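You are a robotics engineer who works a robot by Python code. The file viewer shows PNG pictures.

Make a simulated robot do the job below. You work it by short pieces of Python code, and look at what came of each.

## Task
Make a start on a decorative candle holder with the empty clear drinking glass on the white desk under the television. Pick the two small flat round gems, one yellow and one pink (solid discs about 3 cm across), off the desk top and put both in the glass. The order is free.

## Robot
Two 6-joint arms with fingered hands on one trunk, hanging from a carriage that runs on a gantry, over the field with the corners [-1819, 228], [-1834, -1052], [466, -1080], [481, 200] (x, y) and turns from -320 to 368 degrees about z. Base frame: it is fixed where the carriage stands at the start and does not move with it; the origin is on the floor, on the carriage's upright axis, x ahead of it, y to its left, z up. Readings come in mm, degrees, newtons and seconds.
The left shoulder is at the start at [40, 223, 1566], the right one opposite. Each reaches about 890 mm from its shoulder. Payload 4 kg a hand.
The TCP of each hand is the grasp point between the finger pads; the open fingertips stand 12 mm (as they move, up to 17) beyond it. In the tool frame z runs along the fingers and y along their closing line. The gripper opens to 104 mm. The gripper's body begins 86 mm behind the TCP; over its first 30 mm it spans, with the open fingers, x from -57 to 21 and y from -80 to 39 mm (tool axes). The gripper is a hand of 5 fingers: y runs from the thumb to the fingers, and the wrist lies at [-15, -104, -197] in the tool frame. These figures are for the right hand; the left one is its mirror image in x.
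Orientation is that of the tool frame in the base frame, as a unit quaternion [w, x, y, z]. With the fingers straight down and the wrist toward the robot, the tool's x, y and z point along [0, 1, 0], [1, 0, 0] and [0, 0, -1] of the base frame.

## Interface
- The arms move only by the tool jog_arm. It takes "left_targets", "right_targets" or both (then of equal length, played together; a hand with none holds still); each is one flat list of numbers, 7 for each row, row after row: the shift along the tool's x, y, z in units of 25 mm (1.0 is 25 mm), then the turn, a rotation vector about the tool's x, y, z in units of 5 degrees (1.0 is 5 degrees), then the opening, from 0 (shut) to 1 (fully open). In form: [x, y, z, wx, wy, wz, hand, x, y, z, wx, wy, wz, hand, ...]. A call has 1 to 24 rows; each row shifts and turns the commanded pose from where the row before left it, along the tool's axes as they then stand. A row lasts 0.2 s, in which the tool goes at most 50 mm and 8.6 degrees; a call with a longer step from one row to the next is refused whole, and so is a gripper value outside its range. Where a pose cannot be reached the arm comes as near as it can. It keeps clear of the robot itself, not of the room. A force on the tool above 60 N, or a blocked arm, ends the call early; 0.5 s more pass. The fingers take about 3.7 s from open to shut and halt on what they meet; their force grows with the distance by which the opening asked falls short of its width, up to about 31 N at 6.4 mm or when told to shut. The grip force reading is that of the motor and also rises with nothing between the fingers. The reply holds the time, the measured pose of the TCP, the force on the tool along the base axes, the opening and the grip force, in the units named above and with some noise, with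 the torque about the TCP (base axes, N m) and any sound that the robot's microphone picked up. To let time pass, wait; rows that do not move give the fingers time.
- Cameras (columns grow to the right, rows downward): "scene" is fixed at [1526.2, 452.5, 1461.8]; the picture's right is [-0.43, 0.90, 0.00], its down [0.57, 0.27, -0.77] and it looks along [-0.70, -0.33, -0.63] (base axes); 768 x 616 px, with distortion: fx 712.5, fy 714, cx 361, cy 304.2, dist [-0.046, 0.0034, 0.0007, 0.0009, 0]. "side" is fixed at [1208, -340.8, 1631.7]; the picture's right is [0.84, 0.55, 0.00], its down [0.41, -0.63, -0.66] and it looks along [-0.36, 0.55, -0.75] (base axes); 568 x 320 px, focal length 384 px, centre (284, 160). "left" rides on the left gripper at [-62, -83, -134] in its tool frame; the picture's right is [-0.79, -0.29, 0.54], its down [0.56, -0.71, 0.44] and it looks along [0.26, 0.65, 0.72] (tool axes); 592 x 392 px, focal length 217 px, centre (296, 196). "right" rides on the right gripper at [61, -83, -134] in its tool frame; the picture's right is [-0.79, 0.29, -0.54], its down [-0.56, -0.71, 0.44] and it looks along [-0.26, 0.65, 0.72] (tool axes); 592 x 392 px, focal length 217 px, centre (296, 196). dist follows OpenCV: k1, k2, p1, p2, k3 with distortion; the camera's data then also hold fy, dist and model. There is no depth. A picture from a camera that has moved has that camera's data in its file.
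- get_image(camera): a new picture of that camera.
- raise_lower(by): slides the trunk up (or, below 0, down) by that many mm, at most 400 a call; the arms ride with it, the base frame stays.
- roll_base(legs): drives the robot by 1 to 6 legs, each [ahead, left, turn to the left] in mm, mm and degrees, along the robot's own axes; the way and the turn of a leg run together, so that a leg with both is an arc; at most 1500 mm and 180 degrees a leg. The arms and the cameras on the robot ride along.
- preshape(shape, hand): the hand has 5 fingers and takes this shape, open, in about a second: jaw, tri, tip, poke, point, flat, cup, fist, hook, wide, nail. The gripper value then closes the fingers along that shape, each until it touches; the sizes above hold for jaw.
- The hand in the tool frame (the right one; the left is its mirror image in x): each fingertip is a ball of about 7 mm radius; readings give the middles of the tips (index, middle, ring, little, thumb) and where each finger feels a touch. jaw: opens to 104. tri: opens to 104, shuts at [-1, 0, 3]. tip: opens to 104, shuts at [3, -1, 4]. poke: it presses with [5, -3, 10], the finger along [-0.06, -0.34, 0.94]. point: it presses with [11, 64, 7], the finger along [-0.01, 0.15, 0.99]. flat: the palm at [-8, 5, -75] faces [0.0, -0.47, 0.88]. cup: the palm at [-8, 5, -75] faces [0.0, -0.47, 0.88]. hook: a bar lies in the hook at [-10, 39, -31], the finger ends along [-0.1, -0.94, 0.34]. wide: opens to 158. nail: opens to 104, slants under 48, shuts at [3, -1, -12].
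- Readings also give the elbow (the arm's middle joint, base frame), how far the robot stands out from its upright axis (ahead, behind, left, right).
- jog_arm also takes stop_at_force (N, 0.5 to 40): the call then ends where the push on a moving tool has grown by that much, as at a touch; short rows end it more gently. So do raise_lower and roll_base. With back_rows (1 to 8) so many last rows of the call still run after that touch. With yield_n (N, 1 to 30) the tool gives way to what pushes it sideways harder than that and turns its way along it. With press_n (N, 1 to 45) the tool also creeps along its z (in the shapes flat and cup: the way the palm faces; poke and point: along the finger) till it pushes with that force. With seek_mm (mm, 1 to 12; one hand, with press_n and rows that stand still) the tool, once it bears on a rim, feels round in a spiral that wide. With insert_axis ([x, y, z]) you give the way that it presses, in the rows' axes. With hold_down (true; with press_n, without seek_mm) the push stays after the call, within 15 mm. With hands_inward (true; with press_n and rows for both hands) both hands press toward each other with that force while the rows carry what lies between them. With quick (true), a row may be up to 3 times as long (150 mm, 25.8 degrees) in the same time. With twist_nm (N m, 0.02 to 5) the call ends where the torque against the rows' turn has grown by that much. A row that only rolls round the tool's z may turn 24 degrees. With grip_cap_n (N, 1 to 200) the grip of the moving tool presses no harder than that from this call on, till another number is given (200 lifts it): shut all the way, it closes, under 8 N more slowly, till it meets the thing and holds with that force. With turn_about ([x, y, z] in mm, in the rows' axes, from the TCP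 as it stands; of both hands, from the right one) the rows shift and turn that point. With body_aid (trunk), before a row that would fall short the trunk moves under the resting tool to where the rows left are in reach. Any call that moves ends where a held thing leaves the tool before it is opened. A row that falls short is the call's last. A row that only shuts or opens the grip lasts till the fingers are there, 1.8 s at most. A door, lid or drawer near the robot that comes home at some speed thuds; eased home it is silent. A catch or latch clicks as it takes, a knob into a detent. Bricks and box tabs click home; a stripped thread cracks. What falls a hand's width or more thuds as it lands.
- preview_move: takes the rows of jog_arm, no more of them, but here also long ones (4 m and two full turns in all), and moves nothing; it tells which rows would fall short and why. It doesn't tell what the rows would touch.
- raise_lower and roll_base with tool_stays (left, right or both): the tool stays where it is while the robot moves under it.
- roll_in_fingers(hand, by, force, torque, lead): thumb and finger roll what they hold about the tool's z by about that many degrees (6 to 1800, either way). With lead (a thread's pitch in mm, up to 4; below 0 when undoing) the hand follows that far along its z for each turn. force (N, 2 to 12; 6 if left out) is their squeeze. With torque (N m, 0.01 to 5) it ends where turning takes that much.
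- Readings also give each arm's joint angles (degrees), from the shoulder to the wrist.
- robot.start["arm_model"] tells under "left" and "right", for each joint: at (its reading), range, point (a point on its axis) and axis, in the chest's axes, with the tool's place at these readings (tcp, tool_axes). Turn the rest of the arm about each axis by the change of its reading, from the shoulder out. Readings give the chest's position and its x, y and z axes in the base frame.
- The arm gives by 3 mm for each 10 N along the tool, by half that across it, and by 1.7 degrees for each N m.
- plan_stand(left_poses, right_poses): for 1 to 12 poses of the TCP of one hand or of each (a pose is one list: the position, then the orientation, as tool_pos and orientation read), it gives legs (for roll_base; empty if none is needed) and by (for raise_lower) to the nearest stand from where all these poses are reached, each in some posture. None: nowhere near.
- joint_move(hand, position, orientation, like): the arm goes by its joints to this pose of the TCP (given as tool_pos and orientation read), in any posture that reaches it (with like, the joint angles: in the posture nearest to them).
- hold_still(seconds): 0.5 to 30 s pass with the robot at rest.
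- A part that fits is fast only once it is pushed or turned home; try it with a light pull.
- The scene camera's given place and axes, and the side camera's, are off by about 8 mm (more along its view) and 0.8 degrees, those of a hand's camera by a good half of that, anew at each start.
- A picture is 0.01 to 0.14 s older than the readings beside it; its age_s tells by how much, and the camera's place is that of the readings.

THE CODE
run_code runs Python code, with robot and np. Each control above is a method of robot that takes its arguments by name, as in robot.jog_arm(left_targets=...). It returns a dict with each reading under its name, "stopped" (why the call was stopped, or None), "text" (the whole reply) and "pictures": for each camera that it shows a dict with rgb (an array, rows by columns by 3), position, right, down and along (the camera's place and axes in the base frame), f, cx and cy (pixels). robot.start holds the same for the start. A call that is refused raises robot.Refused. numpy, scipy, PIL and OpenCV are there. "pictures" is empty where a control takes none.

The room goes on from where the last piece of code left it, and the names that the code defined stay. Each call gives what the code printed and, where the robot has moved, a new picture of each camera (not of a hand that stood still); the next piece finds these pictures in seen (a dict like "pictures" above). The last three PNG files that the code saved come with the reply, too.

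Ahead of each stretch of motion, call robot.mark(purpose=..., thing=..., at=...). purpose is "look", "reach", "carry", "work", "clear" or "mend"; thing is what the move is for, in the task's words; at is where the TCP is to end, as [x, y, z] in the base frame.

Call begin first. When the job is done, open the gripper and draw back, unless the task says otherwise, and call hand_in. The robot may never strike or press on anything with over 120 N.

Request:
begin()

```text
The code runs in /workdir/runs/start0.
time_s: 0.0
left_tool_pos: [277.8, 353.5, 979.1]
left_orientation: [-0.001, 0.707, 0.707, 0.0]
left_ft_force: [-0.3, 0.0, 0.5]
left_ft_torque: [0.02, -0.01, 0.01]
left_gripper_width: 103.6
left_grip_force: 0.1
left_shape: jaw
left_fingertips: [[-10.9, 57.5, 2.6], [9.9, 59.6, 3.9], [30.5, 59.4, 0.0], [54.7, 55.6, -18.3], [-0.2, -58.5, 2.1]]
left_joint angles: [-35.2, 18.4, 0.0, 110.1, 9.1, -37.4, 10.3]
left_elbow: [-125.2, 330.7, 1281.9]
right_tool_pos: [622.2, 9.9, 1010.5]
right_orientation: [-0.001, 0.708, 0.706, 0.0]
right_ft_force: [0.5, 0.5, -0.1]
right_ft_torque: [-0.01, 0.02, -0.01]
right_gripper_width: 103.7
right_grip_force: 0.0
right_shape: jaw
right_fingertips: [[10.6, 58.6, 3.5], [-9.7, 58.1, 4.1], [-30.7, 59.0, -0.4], [-54.4, 55.3, -18.0], [0.2, -59.2, 2.8]]
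right_joint angles: [31.6, -15.9, 0.0, 47.1, 156.7, 43.9, -164.3]
right_elbow: [238.7, -131.0, 1298.9]
trunk travel left (down, up): [-739.0, 61.0]
robot x, y, heading: [-0.9, -1.1, 0.3]
stands out: [698.0, 192.0, 416.0, 292.0]
chest position: [-0.5, -0.3, 1567.0]
chest axes: [[1.0, 0.0, 0.0], [0.0, 1.0, 0.0], [0.0, 0.0, 1.0]]
at 0 s; pictures: scene, right, left, side
```

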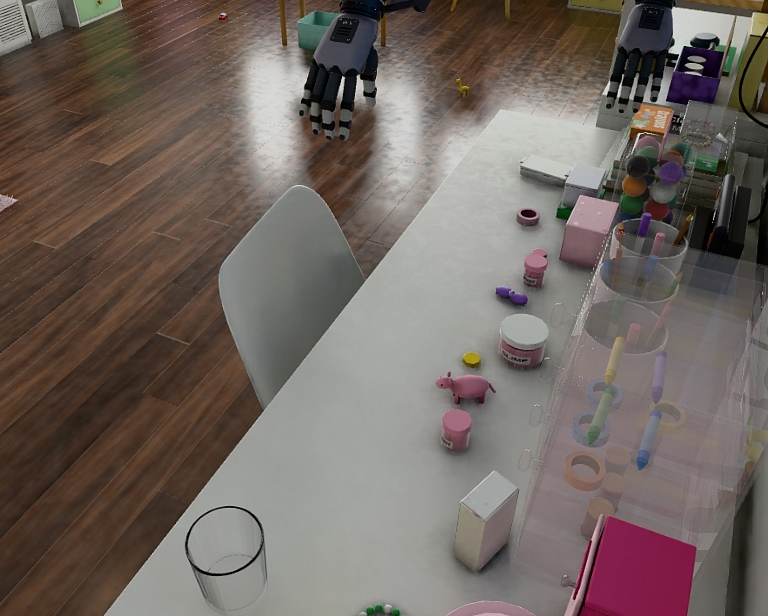

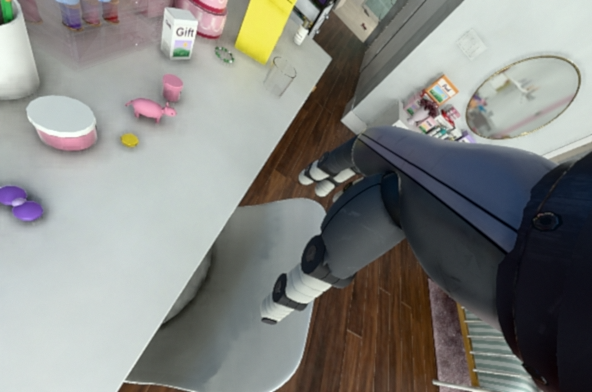

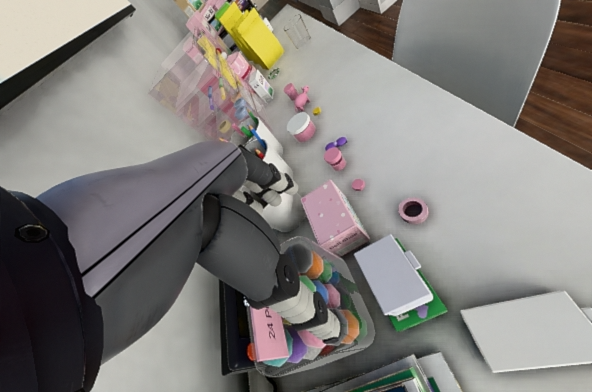

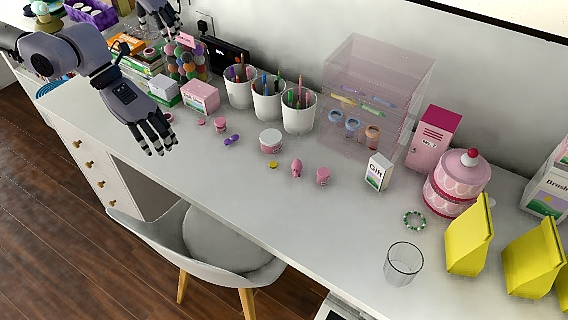

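```python
import cv2
from PIL import Image
S=robot.start
print(S.keys())
P=S['pictures']
for k,v in P.items():
    print(k,{a:(b if a!='rgb' else b.shape) for a,b in v.items()})
print(S['arm_model'])
def crop(p,x0,y0,x1,y1,s,fn):
    im=Image.fromarray(p['rgb']).crop((x0,y0,x1,y1)).resize(((x1-x0)*s,(y1-y0)*s),Image.BICUBIC); im.save(fn)
crop(P['scene'],420,190,620,460,4,'a.png')
crop(P['side'],150,90,350,200,6,'b.png')
crop(P['left'],260,60,440,240,5,'c.png')
```

```text
dict_keys(['stopped', 'text', 'time_s', 'left_tool_pos', 'left_orientation', 'left_ft_force', 'left_ft_torque', 'left_gripper_width', 'left_grip_force', 'left_shape', 'left_fingertips', 'left_joint angles', 'left_elbow', 'right_tool_pos', 'right_orientation', 'right_ft_force', 'right_ft_torque', 'right_gripper_width', 'right_grip_force', 'right_shape', 'right_fingertips', 'right_joint angles', 'right_elbow', 'trunk travel left (down, up)', 'robot x, y, heading', 'stands out', 'chest position', 'chest axes', 'pictures', 'arm_model'])
scene {'position': array([1526.2,  452.5, 1461.8]), 'right': array([-0.4284,  0.9036,  0.    ]), 'down': array([ 0.5722,  0.2712, -0.774 ]), 'along': array([-0.6994, -0.3315, -0.6332]), 'f': 712.5, 'cx': 361.0, 'cy': 304.2, 'fy': 714.0, 'dist': array([-0.046 ,  0.0034,  0.0007,  0.0009,  0.    ]), 'model': 'radial', 'age_s': 0.115, 'rgb': (616, 768, 3)}
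right {'position': array([ 540. ,   72.8, 1144.8]), 'right': array([ 0.2882, -0.7894,  0.542 ]), 'down': array([-0.7073, -0.5571, -0.4353]), 'along': array([ 0.6455, -0.2578, -0.7189]), 'f': 217.2, 'cx': 296.0, 'cy': 196.0, 'age_s': 0.108, 'rgb': (392, 592, 3)}
left {'position': array([ 194.3,  292.2, 1113.5]), 'right': array([-0.2884, -0.7888, -0.5428]), 'down': array([-0.7054,  0.5584, -0.4366]), 'along': array([ 0.6475,  0.257 , -0.7174]), 'f': 217.2, 'cx': 296.0, 'cy': 196.0, 'age_s': 0.121, 'rgb': (392, 592, 3)}
side {'position': array([1208. , -340.8, 1631.7]), 'right': array([0.8371, 0.5471, 0.    ]), 'down': array([ 0.4114, -0.6294, -0.6592]), 'along': array([-0.3606,  0.5518, -0.7519]), 'f': 384.3, 'cx': 284.0, 'cy': 160.0, 'age_s': 0.118, 'rgb': (320, 568, 3)}
{'left': {'at': [-35.2, 18.4, 0.0, 110.11, 9.14, -37.41, 10.29], 'range': [[-66.0, 170.0], [-23.0, 147.0], [0.0, 0.0], [2.0, 144.0], [-164.0, 164.0], [-115.0, 115.0], [-172.0, 172.0]], 'point': [[40.0, 152.3, 0.0], [40.0, 223.0, 0.0], [-16.5, 255.6, -80.0], [-123.5, 331.6, -284.3], [-36.1, 329.9, -339.4], [173.5, 368.6, -390.4], [206.6, 368.7, -434.3]], 'axis': [[0.0, -1.0, 0.0], [0.8172, 0.0, -0.5764], [0.0, 0.0, 0.0], [-0.182, -0.9489, -0.258], [-0.9554, 0.1085, 0.2747], [-0.1427, -0.9839, -0.1076], [-0.6018, -0.0001, 0.7986]], 'slides': [False, False, False, False, False, False, False], 'tcp': [277.9, 353.7, -587.7], 'tool_axes': [[0.0, 1.0, 0.0001], [1.0, 0.0, 0.0], [0.0, 0.0001, -1.0]]}, 'right': {'at': [31.63, -15.92, 0.0, 47.06, 156.73, 43.88, -164.27], 'range': [[-66.0, 170.0], [-23.0, 147.0], [0.0, 0.0], [2.0, 144.0], [-164.0, 164.0], [-115.0, 115.0], [-172.0, 172.0]], 'point': [[40.0, -152.4, 0.0], [40.0, -223.0, 0.0], [92.1, -194.7, -84.5], [239.3, -128.6, -265.9], [328.5, -104.0, -312.0], [518.1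, -4.5, -358.8], [551.2, -4.6, -402.7]], 'axis': [[0.0, -1.0, 0.0], [-0.8515, 0.0, -0.5244], [0.0, 0.0, 0.0], [0.1439, -0.9616, -0.2336], [0.9668, 0.1869, -0.174], [-0.2155, 0.9627, -0.1633], [0.6019, -0.0007, -0.7986]], 'slides': [False, False, False, False, False, False, False], 'tcp': [622.5, 10.3, -556.0], 'tool_axes': [[0.001, 1.0, -0.0002], [1.0, -0.001, 0.0001], [0.0001, -0.0002, -1.0]]}}
at 0 s; pictures: a.png, b.png, c.png
```

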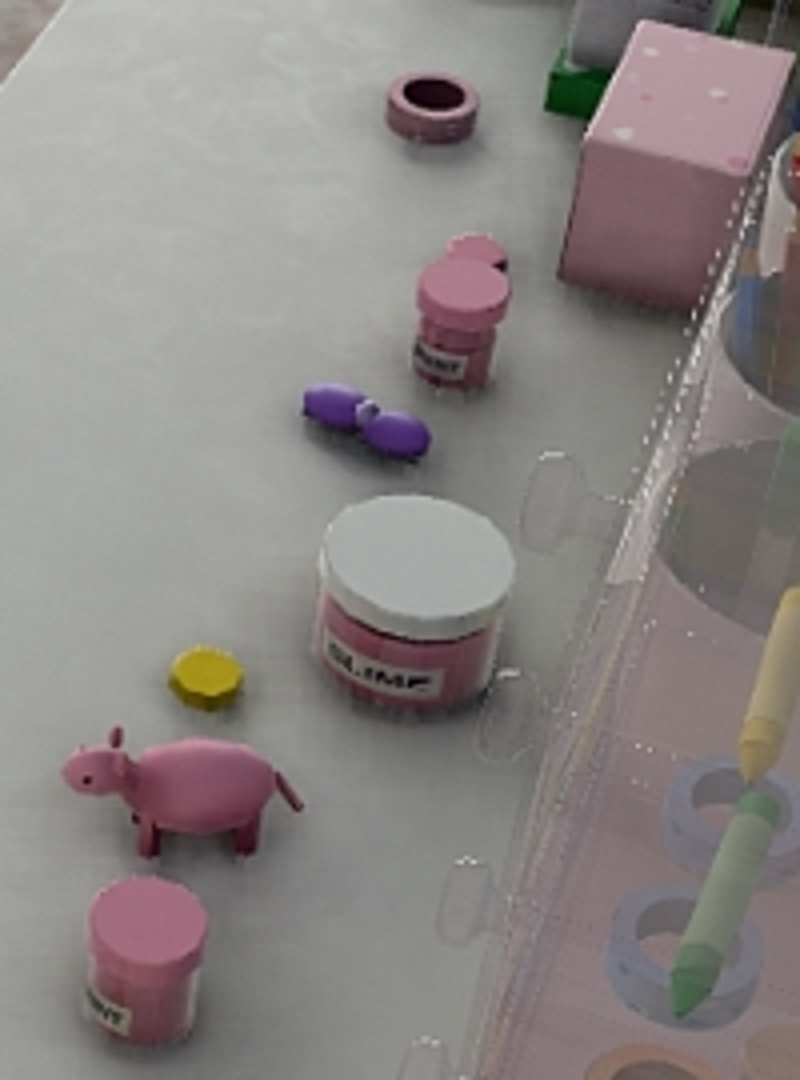

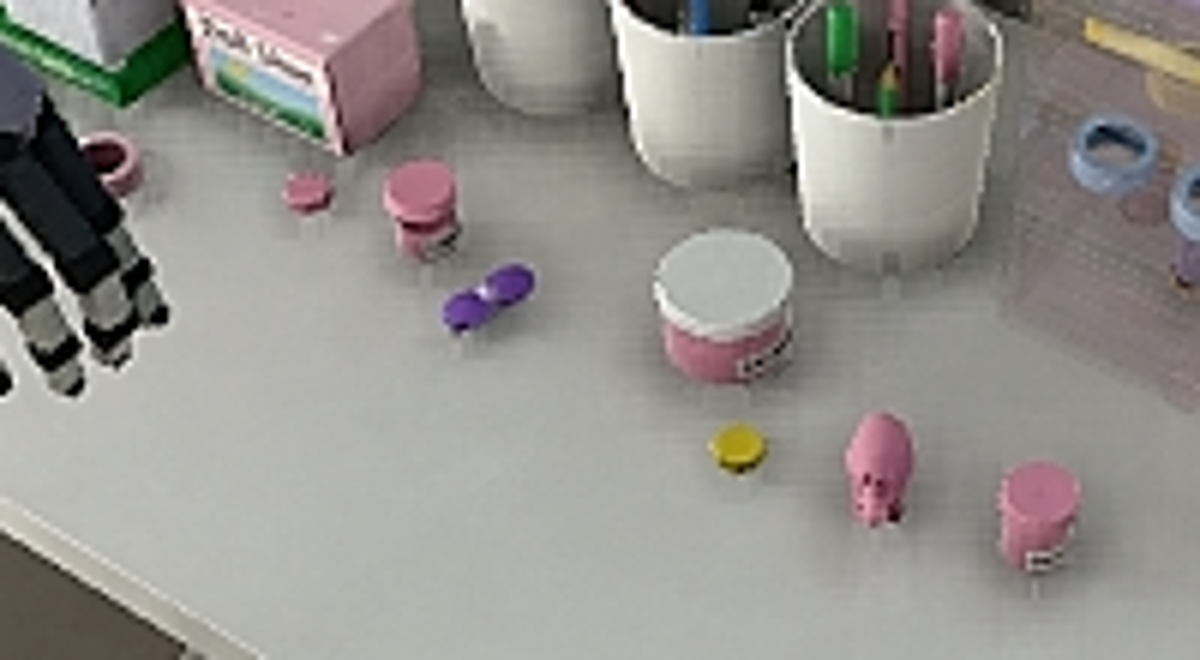

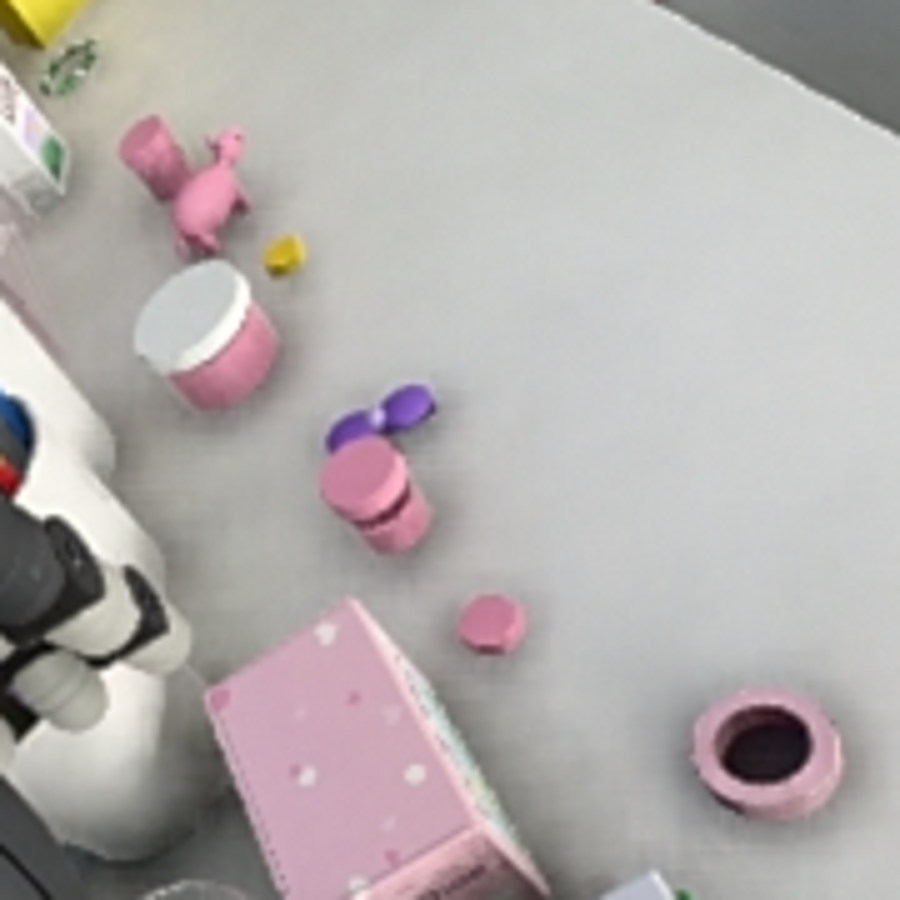

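```python
from scipy.spatial.transform import Rotation as Rot
def ray(p,u,v):
    fy=p.get('fy',p['f'])
    if 'dist' in p:
        K=np.array([[p['f'],0,p['cx']],[0,fy,p['cy']],[0,0,1]])
        x,y=cv2.undistortPoints(np.array([[[u,v]]],float),K,np.array(p['dist']))[0,0]
    else: x,y=(u-p['cx'])/p['f'],(v-p['cy'])/fy
    d=x*np.array(p['right'])+y*np.array(p['down'])+np.array(p['along'])
    return np.array(p['position'],float),d/np.linalg.norm(d)
def proj(p,X):
    X=np.atleast_2d(X)-p['position']
    c=np.stack([X@p['right'],X@p['down'],X@p['along']],1)
    K=np.array([[p['f'],0,p['cx']],[0,p.get('fy',p['f']),p['cy']],[0,0,1]])
    return cv2.projectPoints(c,np.zeros(3),np.zeros(3),K,np.array(p.get('dist',np.zeros(5))))[0][:,0]
def tri(obs):
    A=np.zeros((3,3));b=np.zeros(3);R=[]
    for p,u,v in obs:
        o,d=ray(p,u,v);M=np.eye(3)-np.outer(d,d);A+=M;b+=M@o;R.append((o,M))
    X=np.linalg.solve(A,b)
    return X.round(1),[round(float(np.linalg.norm(M@(X-o))),1) for o,M in R]
def onz(p,u,v,z):
    o,d=ray(p,u,v);return (o+d*(z-o[2])/d[2]).round(1)
print('yellow',tri([(P['scene'],471.6,358),(P['side'],273,164),(P['left'],317,111),(P['right'],130,140)]))
print('pink',tri([(P['scene'],539,253),(P['side'],201.3,121.3),(P['left'],358.3,184.5)]))
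crop(P['right'],0,0,320,240,4,'a.png')
crop(P['side'],340,140,520,310,6,'b.png')
crop(P['scene'],150,470,530,616,3,'c.png')
```

```text
yellow (array([769.5, 271.1, 740.2]), [3.5, 10.1, 9.9, 11.5])
pink (array([459. , 296.6, 741.7]), [5.7, 7.3, 4.1])
at 0 s; pictures: a.png, b.png, c.png
```

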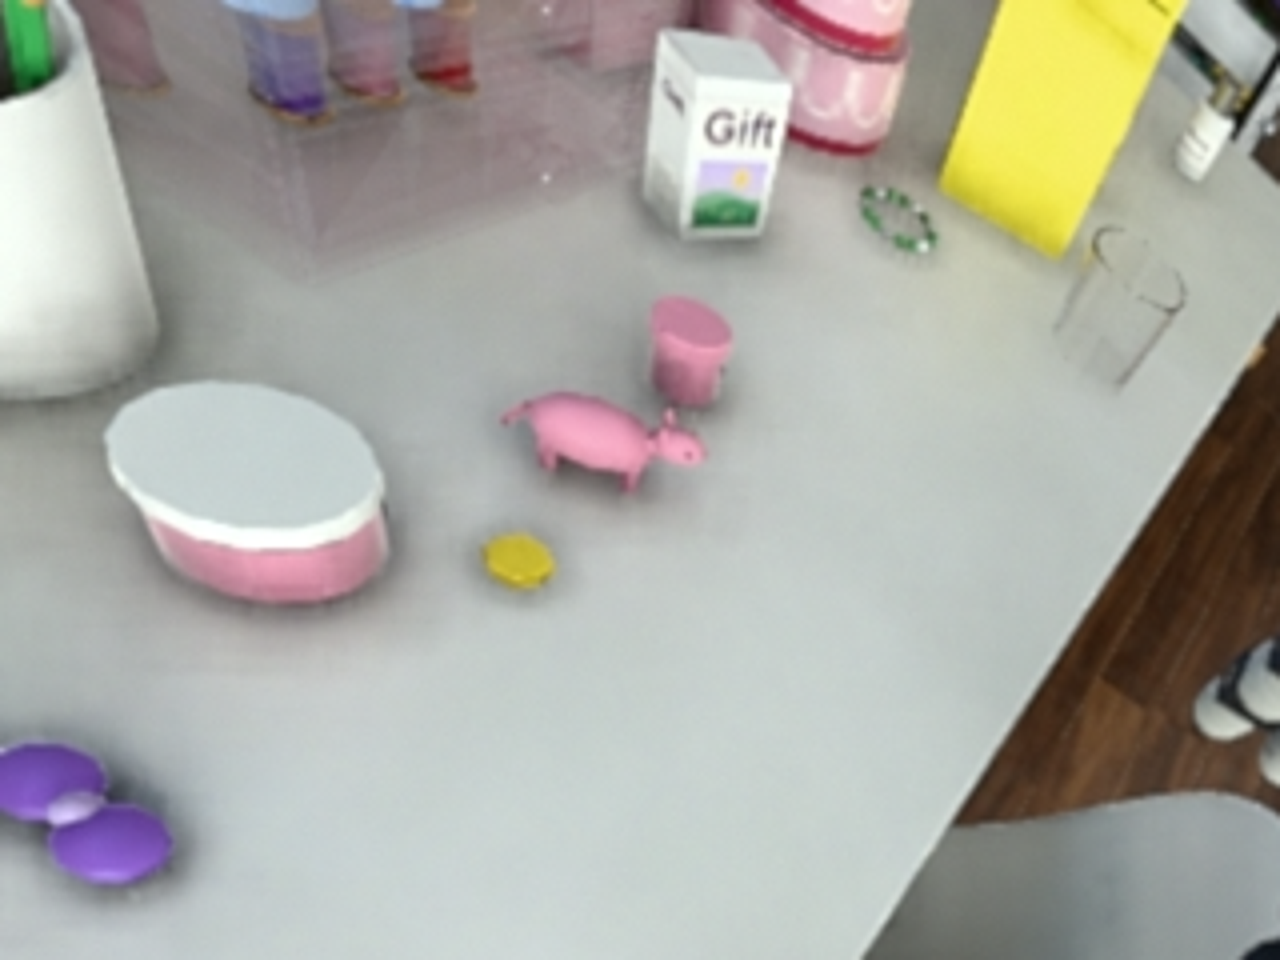

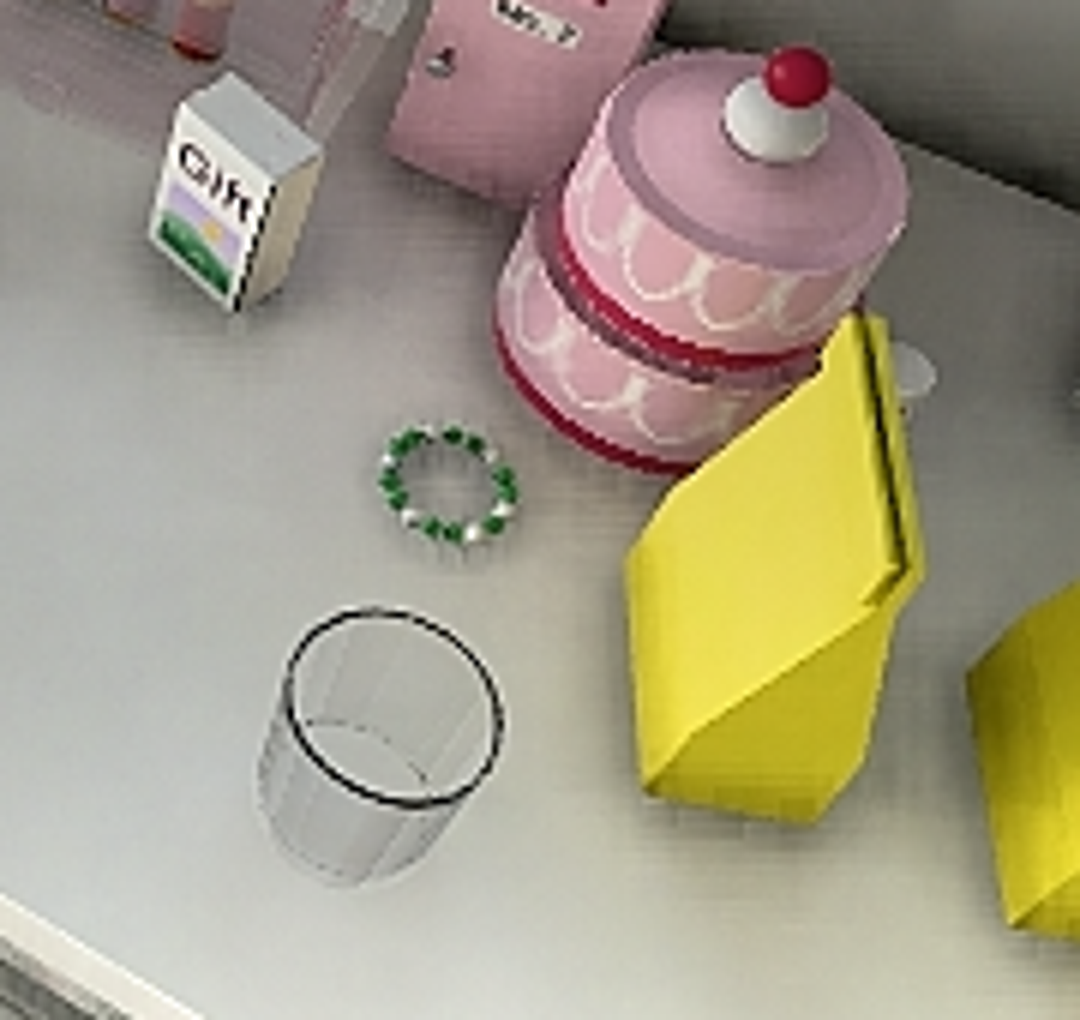

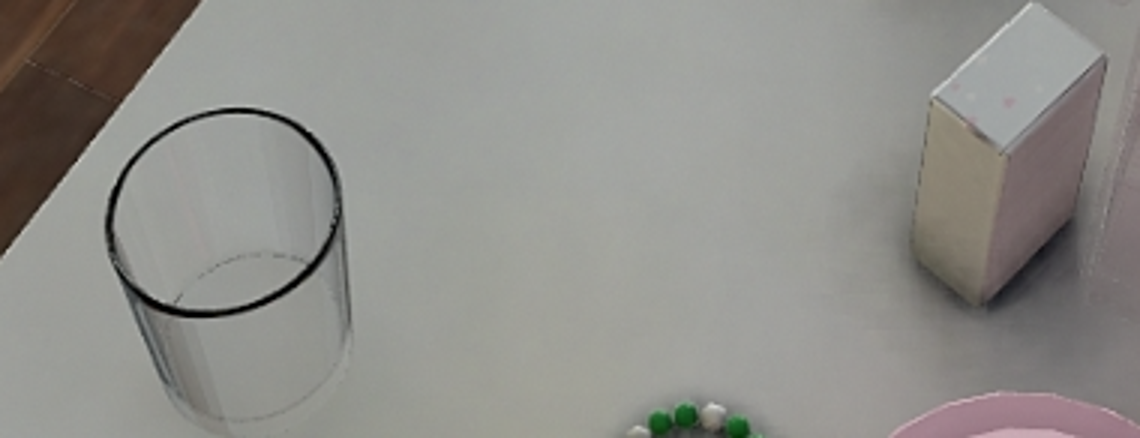

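```python
def Rm(q): return Rot.from_quat([q[1],q[2],q[3],q[0]]).as_matrix()
def tips(r,h): return np.array(r[h+'_tool_pos'])+np.array(r[h+'_fingertips'])@Rm(r[h+'_orientation']).T
from PIL import ImageDraw
def cropm(p,x0,y0,x1,y1,s,pts=None,fn=None,rad=3):
    im=Image.fromarray(p['rgb']).crop((x0,y0,x1,y1)).resize(((x1-x0)*s,(y1-y0)*s),Image.BICUBIC)
    d=ImageDraw.Draw(im)
    if pts is not None:
        for u,v in proj(p,pts):
            a,b=(u-x0)*s,(v-y0)*s; d.ellipse((a-rad,b-rad,a+rad,b+rad),fill=(255,0,0))
    if fn: im.save(fn)
    return im
def hcat(ims,fn):
    W=sum(i.width for i in ims);H=max(i.height for i in ims);o=Image.new('RGB',(W,H));x=0
    for i in ims:o.paste(i,(x,0));x+=i.width
    o.save(fn)
T=np.vstack([tips(S,'right'),tips(S,'left')])
hcat([cropm(P['scene'],290,60,390,150,7,T),cropm(P['scene'],590,40,690,130,7,T)],'a.png')
hcat([cropm(P['side'],120,100,190,170,10,T),cropm(P['side'],125,0,195,70,10,T)],'b.png')
hcat([cropm(P['right'],240,130,380,340,4,T[:5]),cropm(P['left'],220,140,360,350,4,T[5:])],'c.png')
print(T)
```

```text
[[ 6.80824760e+02  2.03391927e+01  1.00693198e+03]
 [ 6.80266469e+02  4.15580258e-02  1.00630401e+03]
 [ 6.81113394e+02 -2.09672559e+01  1.01077307e+03]
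 [ 6.77371203e+02 -4.46816034e+01  1.02834480e+03]
 [ 5.62996907e+02  1.02713734e+01  1.00778414e+03]
 [ 3.35296254e+02  3.42603746e+02  9.76403258e+02]
 [ 3.37394434e+02  3.63405566e+02  9.75129711e+02]
 [ 3.37199971e+02  3.84000029e+02  9.79059123e+02]
 [ 3.33425883e+02  4.08174117e+02  9.97398690e+02]
 [ 2.19297088e+02  3.53302912e+02  9.77082465e+02]]
at 0 s; pictures: a.png, b.png, c.png
```

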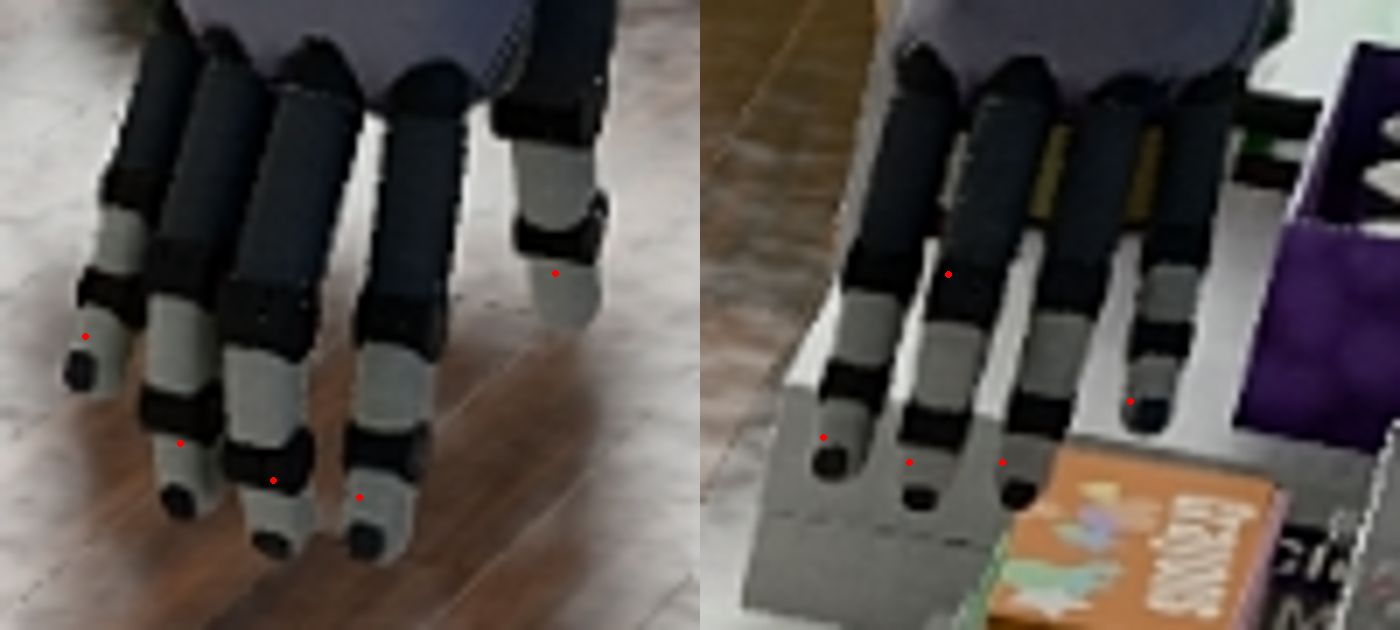

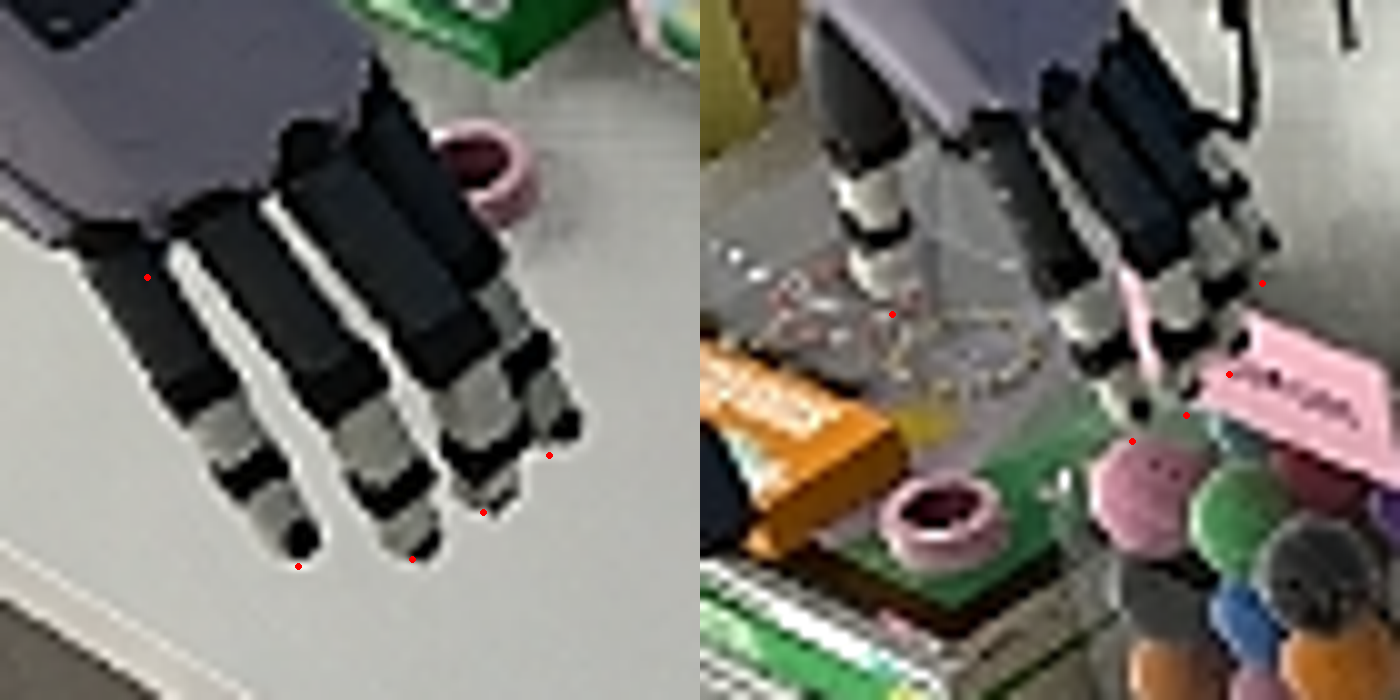

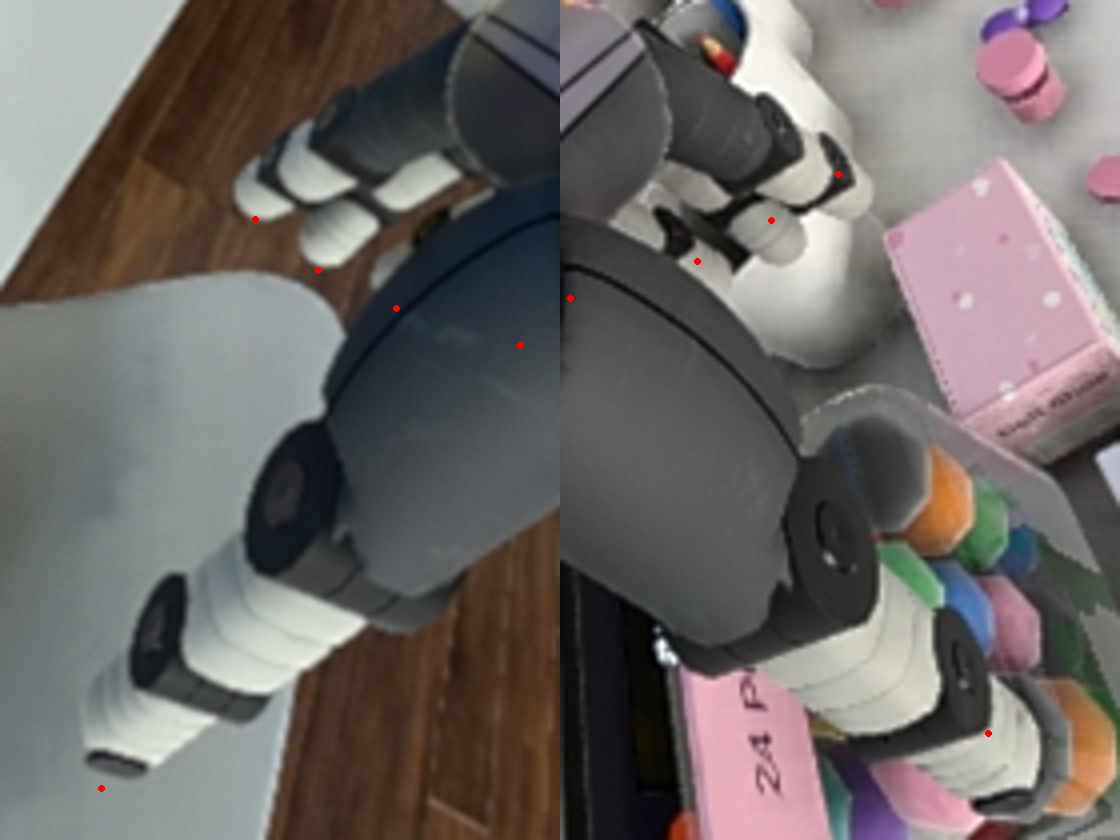

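```python
from scipy.optimize import least_squares
def c_(o,s,u,v): return (o[0]+u/s,o[1]+v/s)
obs={
'yellow':dict(scene=(471.75,358),side=(273,164),left=(316.8,110.4),right=(129.75,139.25)),
'pink':dict(scene=(539.25,252.75),side=(201.2,121.2),left=(358,184)),
'slime':dict(scene=(524.5,329.5),side=(270.7,136.2),left=(298,123),right=(62,113.5)),
'pot1':dict(scene=(536,261.25),side=(220.2,120.3),left=(332,155.2)),
'pot2':dict(scene=(457.25,420),side=(323.5,171.3),left=(288.6,87.6),right=(173,80.5)),
'bow':dict(scene=(511.75,292),side=(231.2,139),left=(335.6,143.4),right=(18.75,201.5)),
'rim':dict(scene=(225,540.5),side=(405.7,257.8),right=(284.5,67.5)),
'g1':dict(scene=c_((150,470),3,1033,3),side=c_((340,140),6,230,72),right=(165,7.5)),
'g2':dict(scene=c_((150,470),3,1106,58),side=c_((340,140),6,230,72)),
'ring':dict(scene=c_((420,190),4,433,93),left=c_((260,60),5,765,745)),
'boxc':dict(scene=c_((420,190),4,586,137),side=c_((150,90),6,322,62),left=c_((260,60),5,352,599)),
}
# gift box top corners re-paired
obs['g1']=dict(scene=c_((150,470),3,1033,3),side=c_((340,140),6,182,105),right=(174.3,18))
obs['g2']=dict(scene=c_((150,470),3,1106,58),side=c_((340,140),6,230,72),right=(165,7.5))
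obs['g3']=dict(scene=c_((150,470),3,1003,152),side=c_((340,140),6,322,150),right=(189.3,10.5))
obs['g4']=dict(scene=c_((150,470),3,932,97),side=c_((340,140),6,275,182),right=(197.5,20.5))
obs['g5']=dict(scene=c_((150,470),3,912,255),side=c_((340,140),6,235,311),right=(190.5,59))
for k,o in obs.items(): print(k,tri([(P[c],*uv) for c,uv in o.items()]))
nom=np.array([[11,58,3],[-10,59,4],[-31,59,0],[-55,55,-18],[0,-59.5,2]],float)
TR=tips(S,'right');TL=tips(S,'left')
known=[]
for i,uv in enumerate([(378,527),(283,527),(190,490),(95,368),(567,298)]): known.append(('scene',P['scene'],TR[i],c_((290,60),7,*uv),1))
for i,uv in enumerate([(138,455),(226,484),(327,483),(450,405)]): known.append(('scene',P['scene'],TL[i],c_((590,40),7,*uv),1))
for i,uv in enumerate([(553,415),(487,482),(412,530),(288,530)]): known.append(('side',P['side'],TR[i],c_((120,100),10,*uv),1))
for i,uv in enumerate([(430,398),(480,373),(528,335),(560,235),(180,270)]): known.append(('side',P['side'],TL[i],c_((125,0),10,*uv),1))
for i,uv in [(0,(263,190)),(1,(330,238)),(4,(122,730))]: known.append(('right',P['right'],TR[i],c_((240,130),4,*uv),2))
for i,uv in [(0,(285,190)),(1,(217,237)),(4,(440,770))]: known.append(('left',P['left'],TL[i],c_((220,140),4,*uv),2))
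cams=['scene','side','left','right']
def corr(p,d):
    q=dict(p);A=np.stack([p['right'],p['down'],p['along']],1)
    q['position']=np.array(p['position'])+A@d[:3]
    B=A@Rot.from_rotvec(np.radians(d[3:])).as_matrix()
    q['right'],q['down'],q['along']=B.T
    return q
OB={k:[(c,P[c],uv,0.6) for c,uv in o.items()] for k,o in obs.items()}
def BA():
    global D,X
    names=list(OB)
    x0=np.concatenate([np.zeros(24)]+[tri([(p,*uv) for c,p,uv,s in OB[k]])[0] for k in names])
    def res(x):
        d={c:x[6*i:6*i+6] for i,c in enumerate(cams)};r=[]
        for c in cams:
            sg=np.array([5,5,8,.5,.5,.5])*(1 if c in('scene','side') else .6); r+=list(d[c]/sg)
        for j,k in enumerate(names):
            for c,p,uv,s in OB[k]: r+=list((proj(corr(p,d[c]),x[24+3*j:27+3*j])[0]-uv)/s)
        for c,p,Xk,uv,s in known: r+=list((proj(corr(p,d[c]),Xk)[0]-uv)/s)
        return np.array(r)
    s=least_squares(res,x0,loss='soft_l1',f_scale=2)
    cov=np.linalg.inv(s.jac.T@s.jac);sd=np.sqrt(np.diag(cov))
    D={c:s.x[6*i:6*i+6] for i,c in enumerate(cams)}
    X={k:s.x[24+3*j:27+3*j] for j,k in enumerate(names)}
    for c in cams: print(c,D[c].round(2))
    for j,k in enumerate(names): print(k,X[k].round(1),sd[24+3*j:27+3*j].round(1))
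    print('rms',np.sqrt((s.fun**2).mean()),abs(s.fun).max())
BA()
C={c:corr(P[c],D[c]) for c in cams}
```

```text
yellow (array([770.1, 271.1, 741.3]), [4.0, 9.7, 9.6, 11.0])
pink (array([459.4, 296.6, 742.7]), [5.7, 7.1, 4.0])
slime (array([721.7, 332.3, 780.9]), [3.0, 10.8, 10.4, 11.1])
pot1 (array([536.9, 306.5, 777. ]), [5.5, 8.3, 4.8])
pot2 (array([924.1, 300.1, 777.5]), [3.8, 10.6, 11.4, 10.7])
bow (array([601.9, 282.9, 746.2]), [2.5, 9.3, 8.4, 11.6])
rim (array([1218.9,  151.7,  825.7]), [4.5, 3.6, 5.6])
g1 (array([1028. ,  373.9,  838.7]), [4.6, 6.5, 6.1])
g2 (array([1038.9,  403.9,  837.8]), [5.1, 8.0, 7.6])
ring (array([354.2, 245.5, 745. ]), [1.1, 1.1])
boxc (array([454.3, 331.3, 807.9]), [4.7, 5.8, 3.2])
g3 (array([1092.4,  382.8,  838.8]), [4.8, 6.9, 7.2])
g4 (array([1081.7,  354.2,  838.8]), [4.5, 6.3, 6.3])
g5 (array([1082.3,  354.4,  740.9]), [5.7, 7.4, 8.9])
scene [ 0.57 -3.11  2.51  0.23 -0.28  0.42]
side [-1.82  1.97  7.71 -0.43 -0.03  0.21]
left [-1.23 -3.83 -0.51  0.41 -0.15 -0.48]
right [-1.75  6.04 -5.18 -0.23 -0.31 -0.07]
yellow [768.7 266.8 743.1] [1.4 1.2 1.6]
pink [466.3 290.1 745.3] [1.4 1.1 1.4]
slime [720.6 328.  782.7] [1.3 1.2 1.5]
pot1 [543.3 299.7 779.8] [1.5 1.1 1.4]
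pot2 [922.5 295.9 778.9] [1.6 1.5 1.8]
bow [601.2 278.  749. ] [1.3 1.1 1.5]
rim [1214.4  145.9  821.9] [1.9 1.8 2.3]
g1 [1023.1  369.8  833.4] [1.8 1.7 2.1]
g2 [1034.1  400.1  831.5] [1.8 1.8 2.1]
ring [359.3 241.5 752.7] [1.4 1.2 1.6]
boxc [460.9 325.6 810.3] [1.4 1.  1.2]
g3 [1087.5  378.9  832.7] [1.8 1.9 2.2]
g4 [1076.9  349.8  833.3] [1.8 1.8 2.2]
g5 [1077.2  350.1  734. ] [1.9 1.9 2.4]
rms 0.5691479540143183 2.0118798270988725
at 0 s; pictures: none, as the robot has not moved
```

```python
def ortho(p,z,x0,x1,y0,y1,s):
    xs=np.arange(x0,x1,1/s);ys=np.arange(y1,y0,-1/s)
    G=np.stack(list(np.meshgrid(xs,ys))+[np.full((len(ys),len(xs)),z)],-1).reshape(-1,3).astype(float)
    uv=proj(p,G).reshape(len(ys),len(xs),2).astype(np.float32)-.5
    im=Image.fromarray(cv2.remap(p['rgb'],uv[...,0],uv[...,1],cv2.INTER_CUBIC));return im
def grid(im,x0,x1,y0,y1,s,st):
    d=ImageDraw.Draw(im)
    for x in range(int(np.ceil(x0/st)*st),int(x1),st):
        for y in range(int(np.ceil(y0/st)*st),int(y1),st):
            a,b=(x-x0)*s,(y1-y)*s;d.ellipse((a-1,b-1,a+1,b+1),fill=(0,0,255))
        d.text(((x-x0)*s,0),str(x),fill=(255,0,0))
    for y in range(int(np.ceil(y0/st)*st),int(y1),st): d.text((0,(y1-y)*s),str(y),fill=(255,0,0))
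    return im
def og(p,z,x0,x1,y0,y1,s,st): return grid(ortho(p,z,x0,x1,y0,y1,s),x0,x1,y0,y1,s,st)
og(C['side'],734,0,1500,-100,750,1,100).save('a.png')
hcat([og(C[c],822,1150,1280,80,210,4,20) for c in('scene','side')],'b.png')
hcat([og(C[c],744,740,800,237,297,4,10) for c in('scene','side','right')]+[og(C[c],744,436,496,260,320,4,10) for c in('scene','side','left')],'c.png')
# TV lower edge, wall
for uv in [(408,0),(568,45)]:
    o,d=ray(C['side'],*uv); print([ (o+d*(y-o[1])/d[1]).round() for y in (500,550,600,650)])
for uv in [(134,10),(0,110)]:
    o,d=ray(C['left'],*uv); print([ (o+d*(y-o[1])/d[1]).round() for y in (500,550,600,650)])
print('box top',[onz(C['scene'],*c_((420,190),4,*uv),810) for uv in [(586,137),(640,20),(795,55),(752,172)]])
print('chair',tri([(C['scene'],298,186),(C['side'],107,208)]))
print('desk back',onz(C['side'],520,175,734))
```

```text
[array([ 985.,  500., 1212.]), array([ 972.,  550., 1187.]), array([ 959.,  600., 1163.]), array([ 946.,  650., 1138.])]
[array([1307.,  500., 1210.]), array([1313.,  550., 1185.]), array([1319.,  600., 1161.]), array([1325.,  650., 1136.])]
[array([1020.,  500., 1157.]), array([1216.,  550., 1167.]), array([1413.,  600., 1177.]), array([1610.,  650., 1186.])]
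[array([ 443.,  500., 1154.]), array([ 502.,  550., 1163.]), array([ 561.,  600., 1172.]), array([ 620.,  650., 1181.])]
box top [array([460. , 325.7, 810. ]), array([353.4, 326.3, 810. ]), array([354.6, 394.8, 810. ]), array([457.5, 394.4, 810. ])]
chair (array([ 551. , -135.7,  826.4]), [5.9, 5.9])
desk back [1401.1  634.3  734. ]
at 0 s; pictures: a.png, b.png, c.png
```

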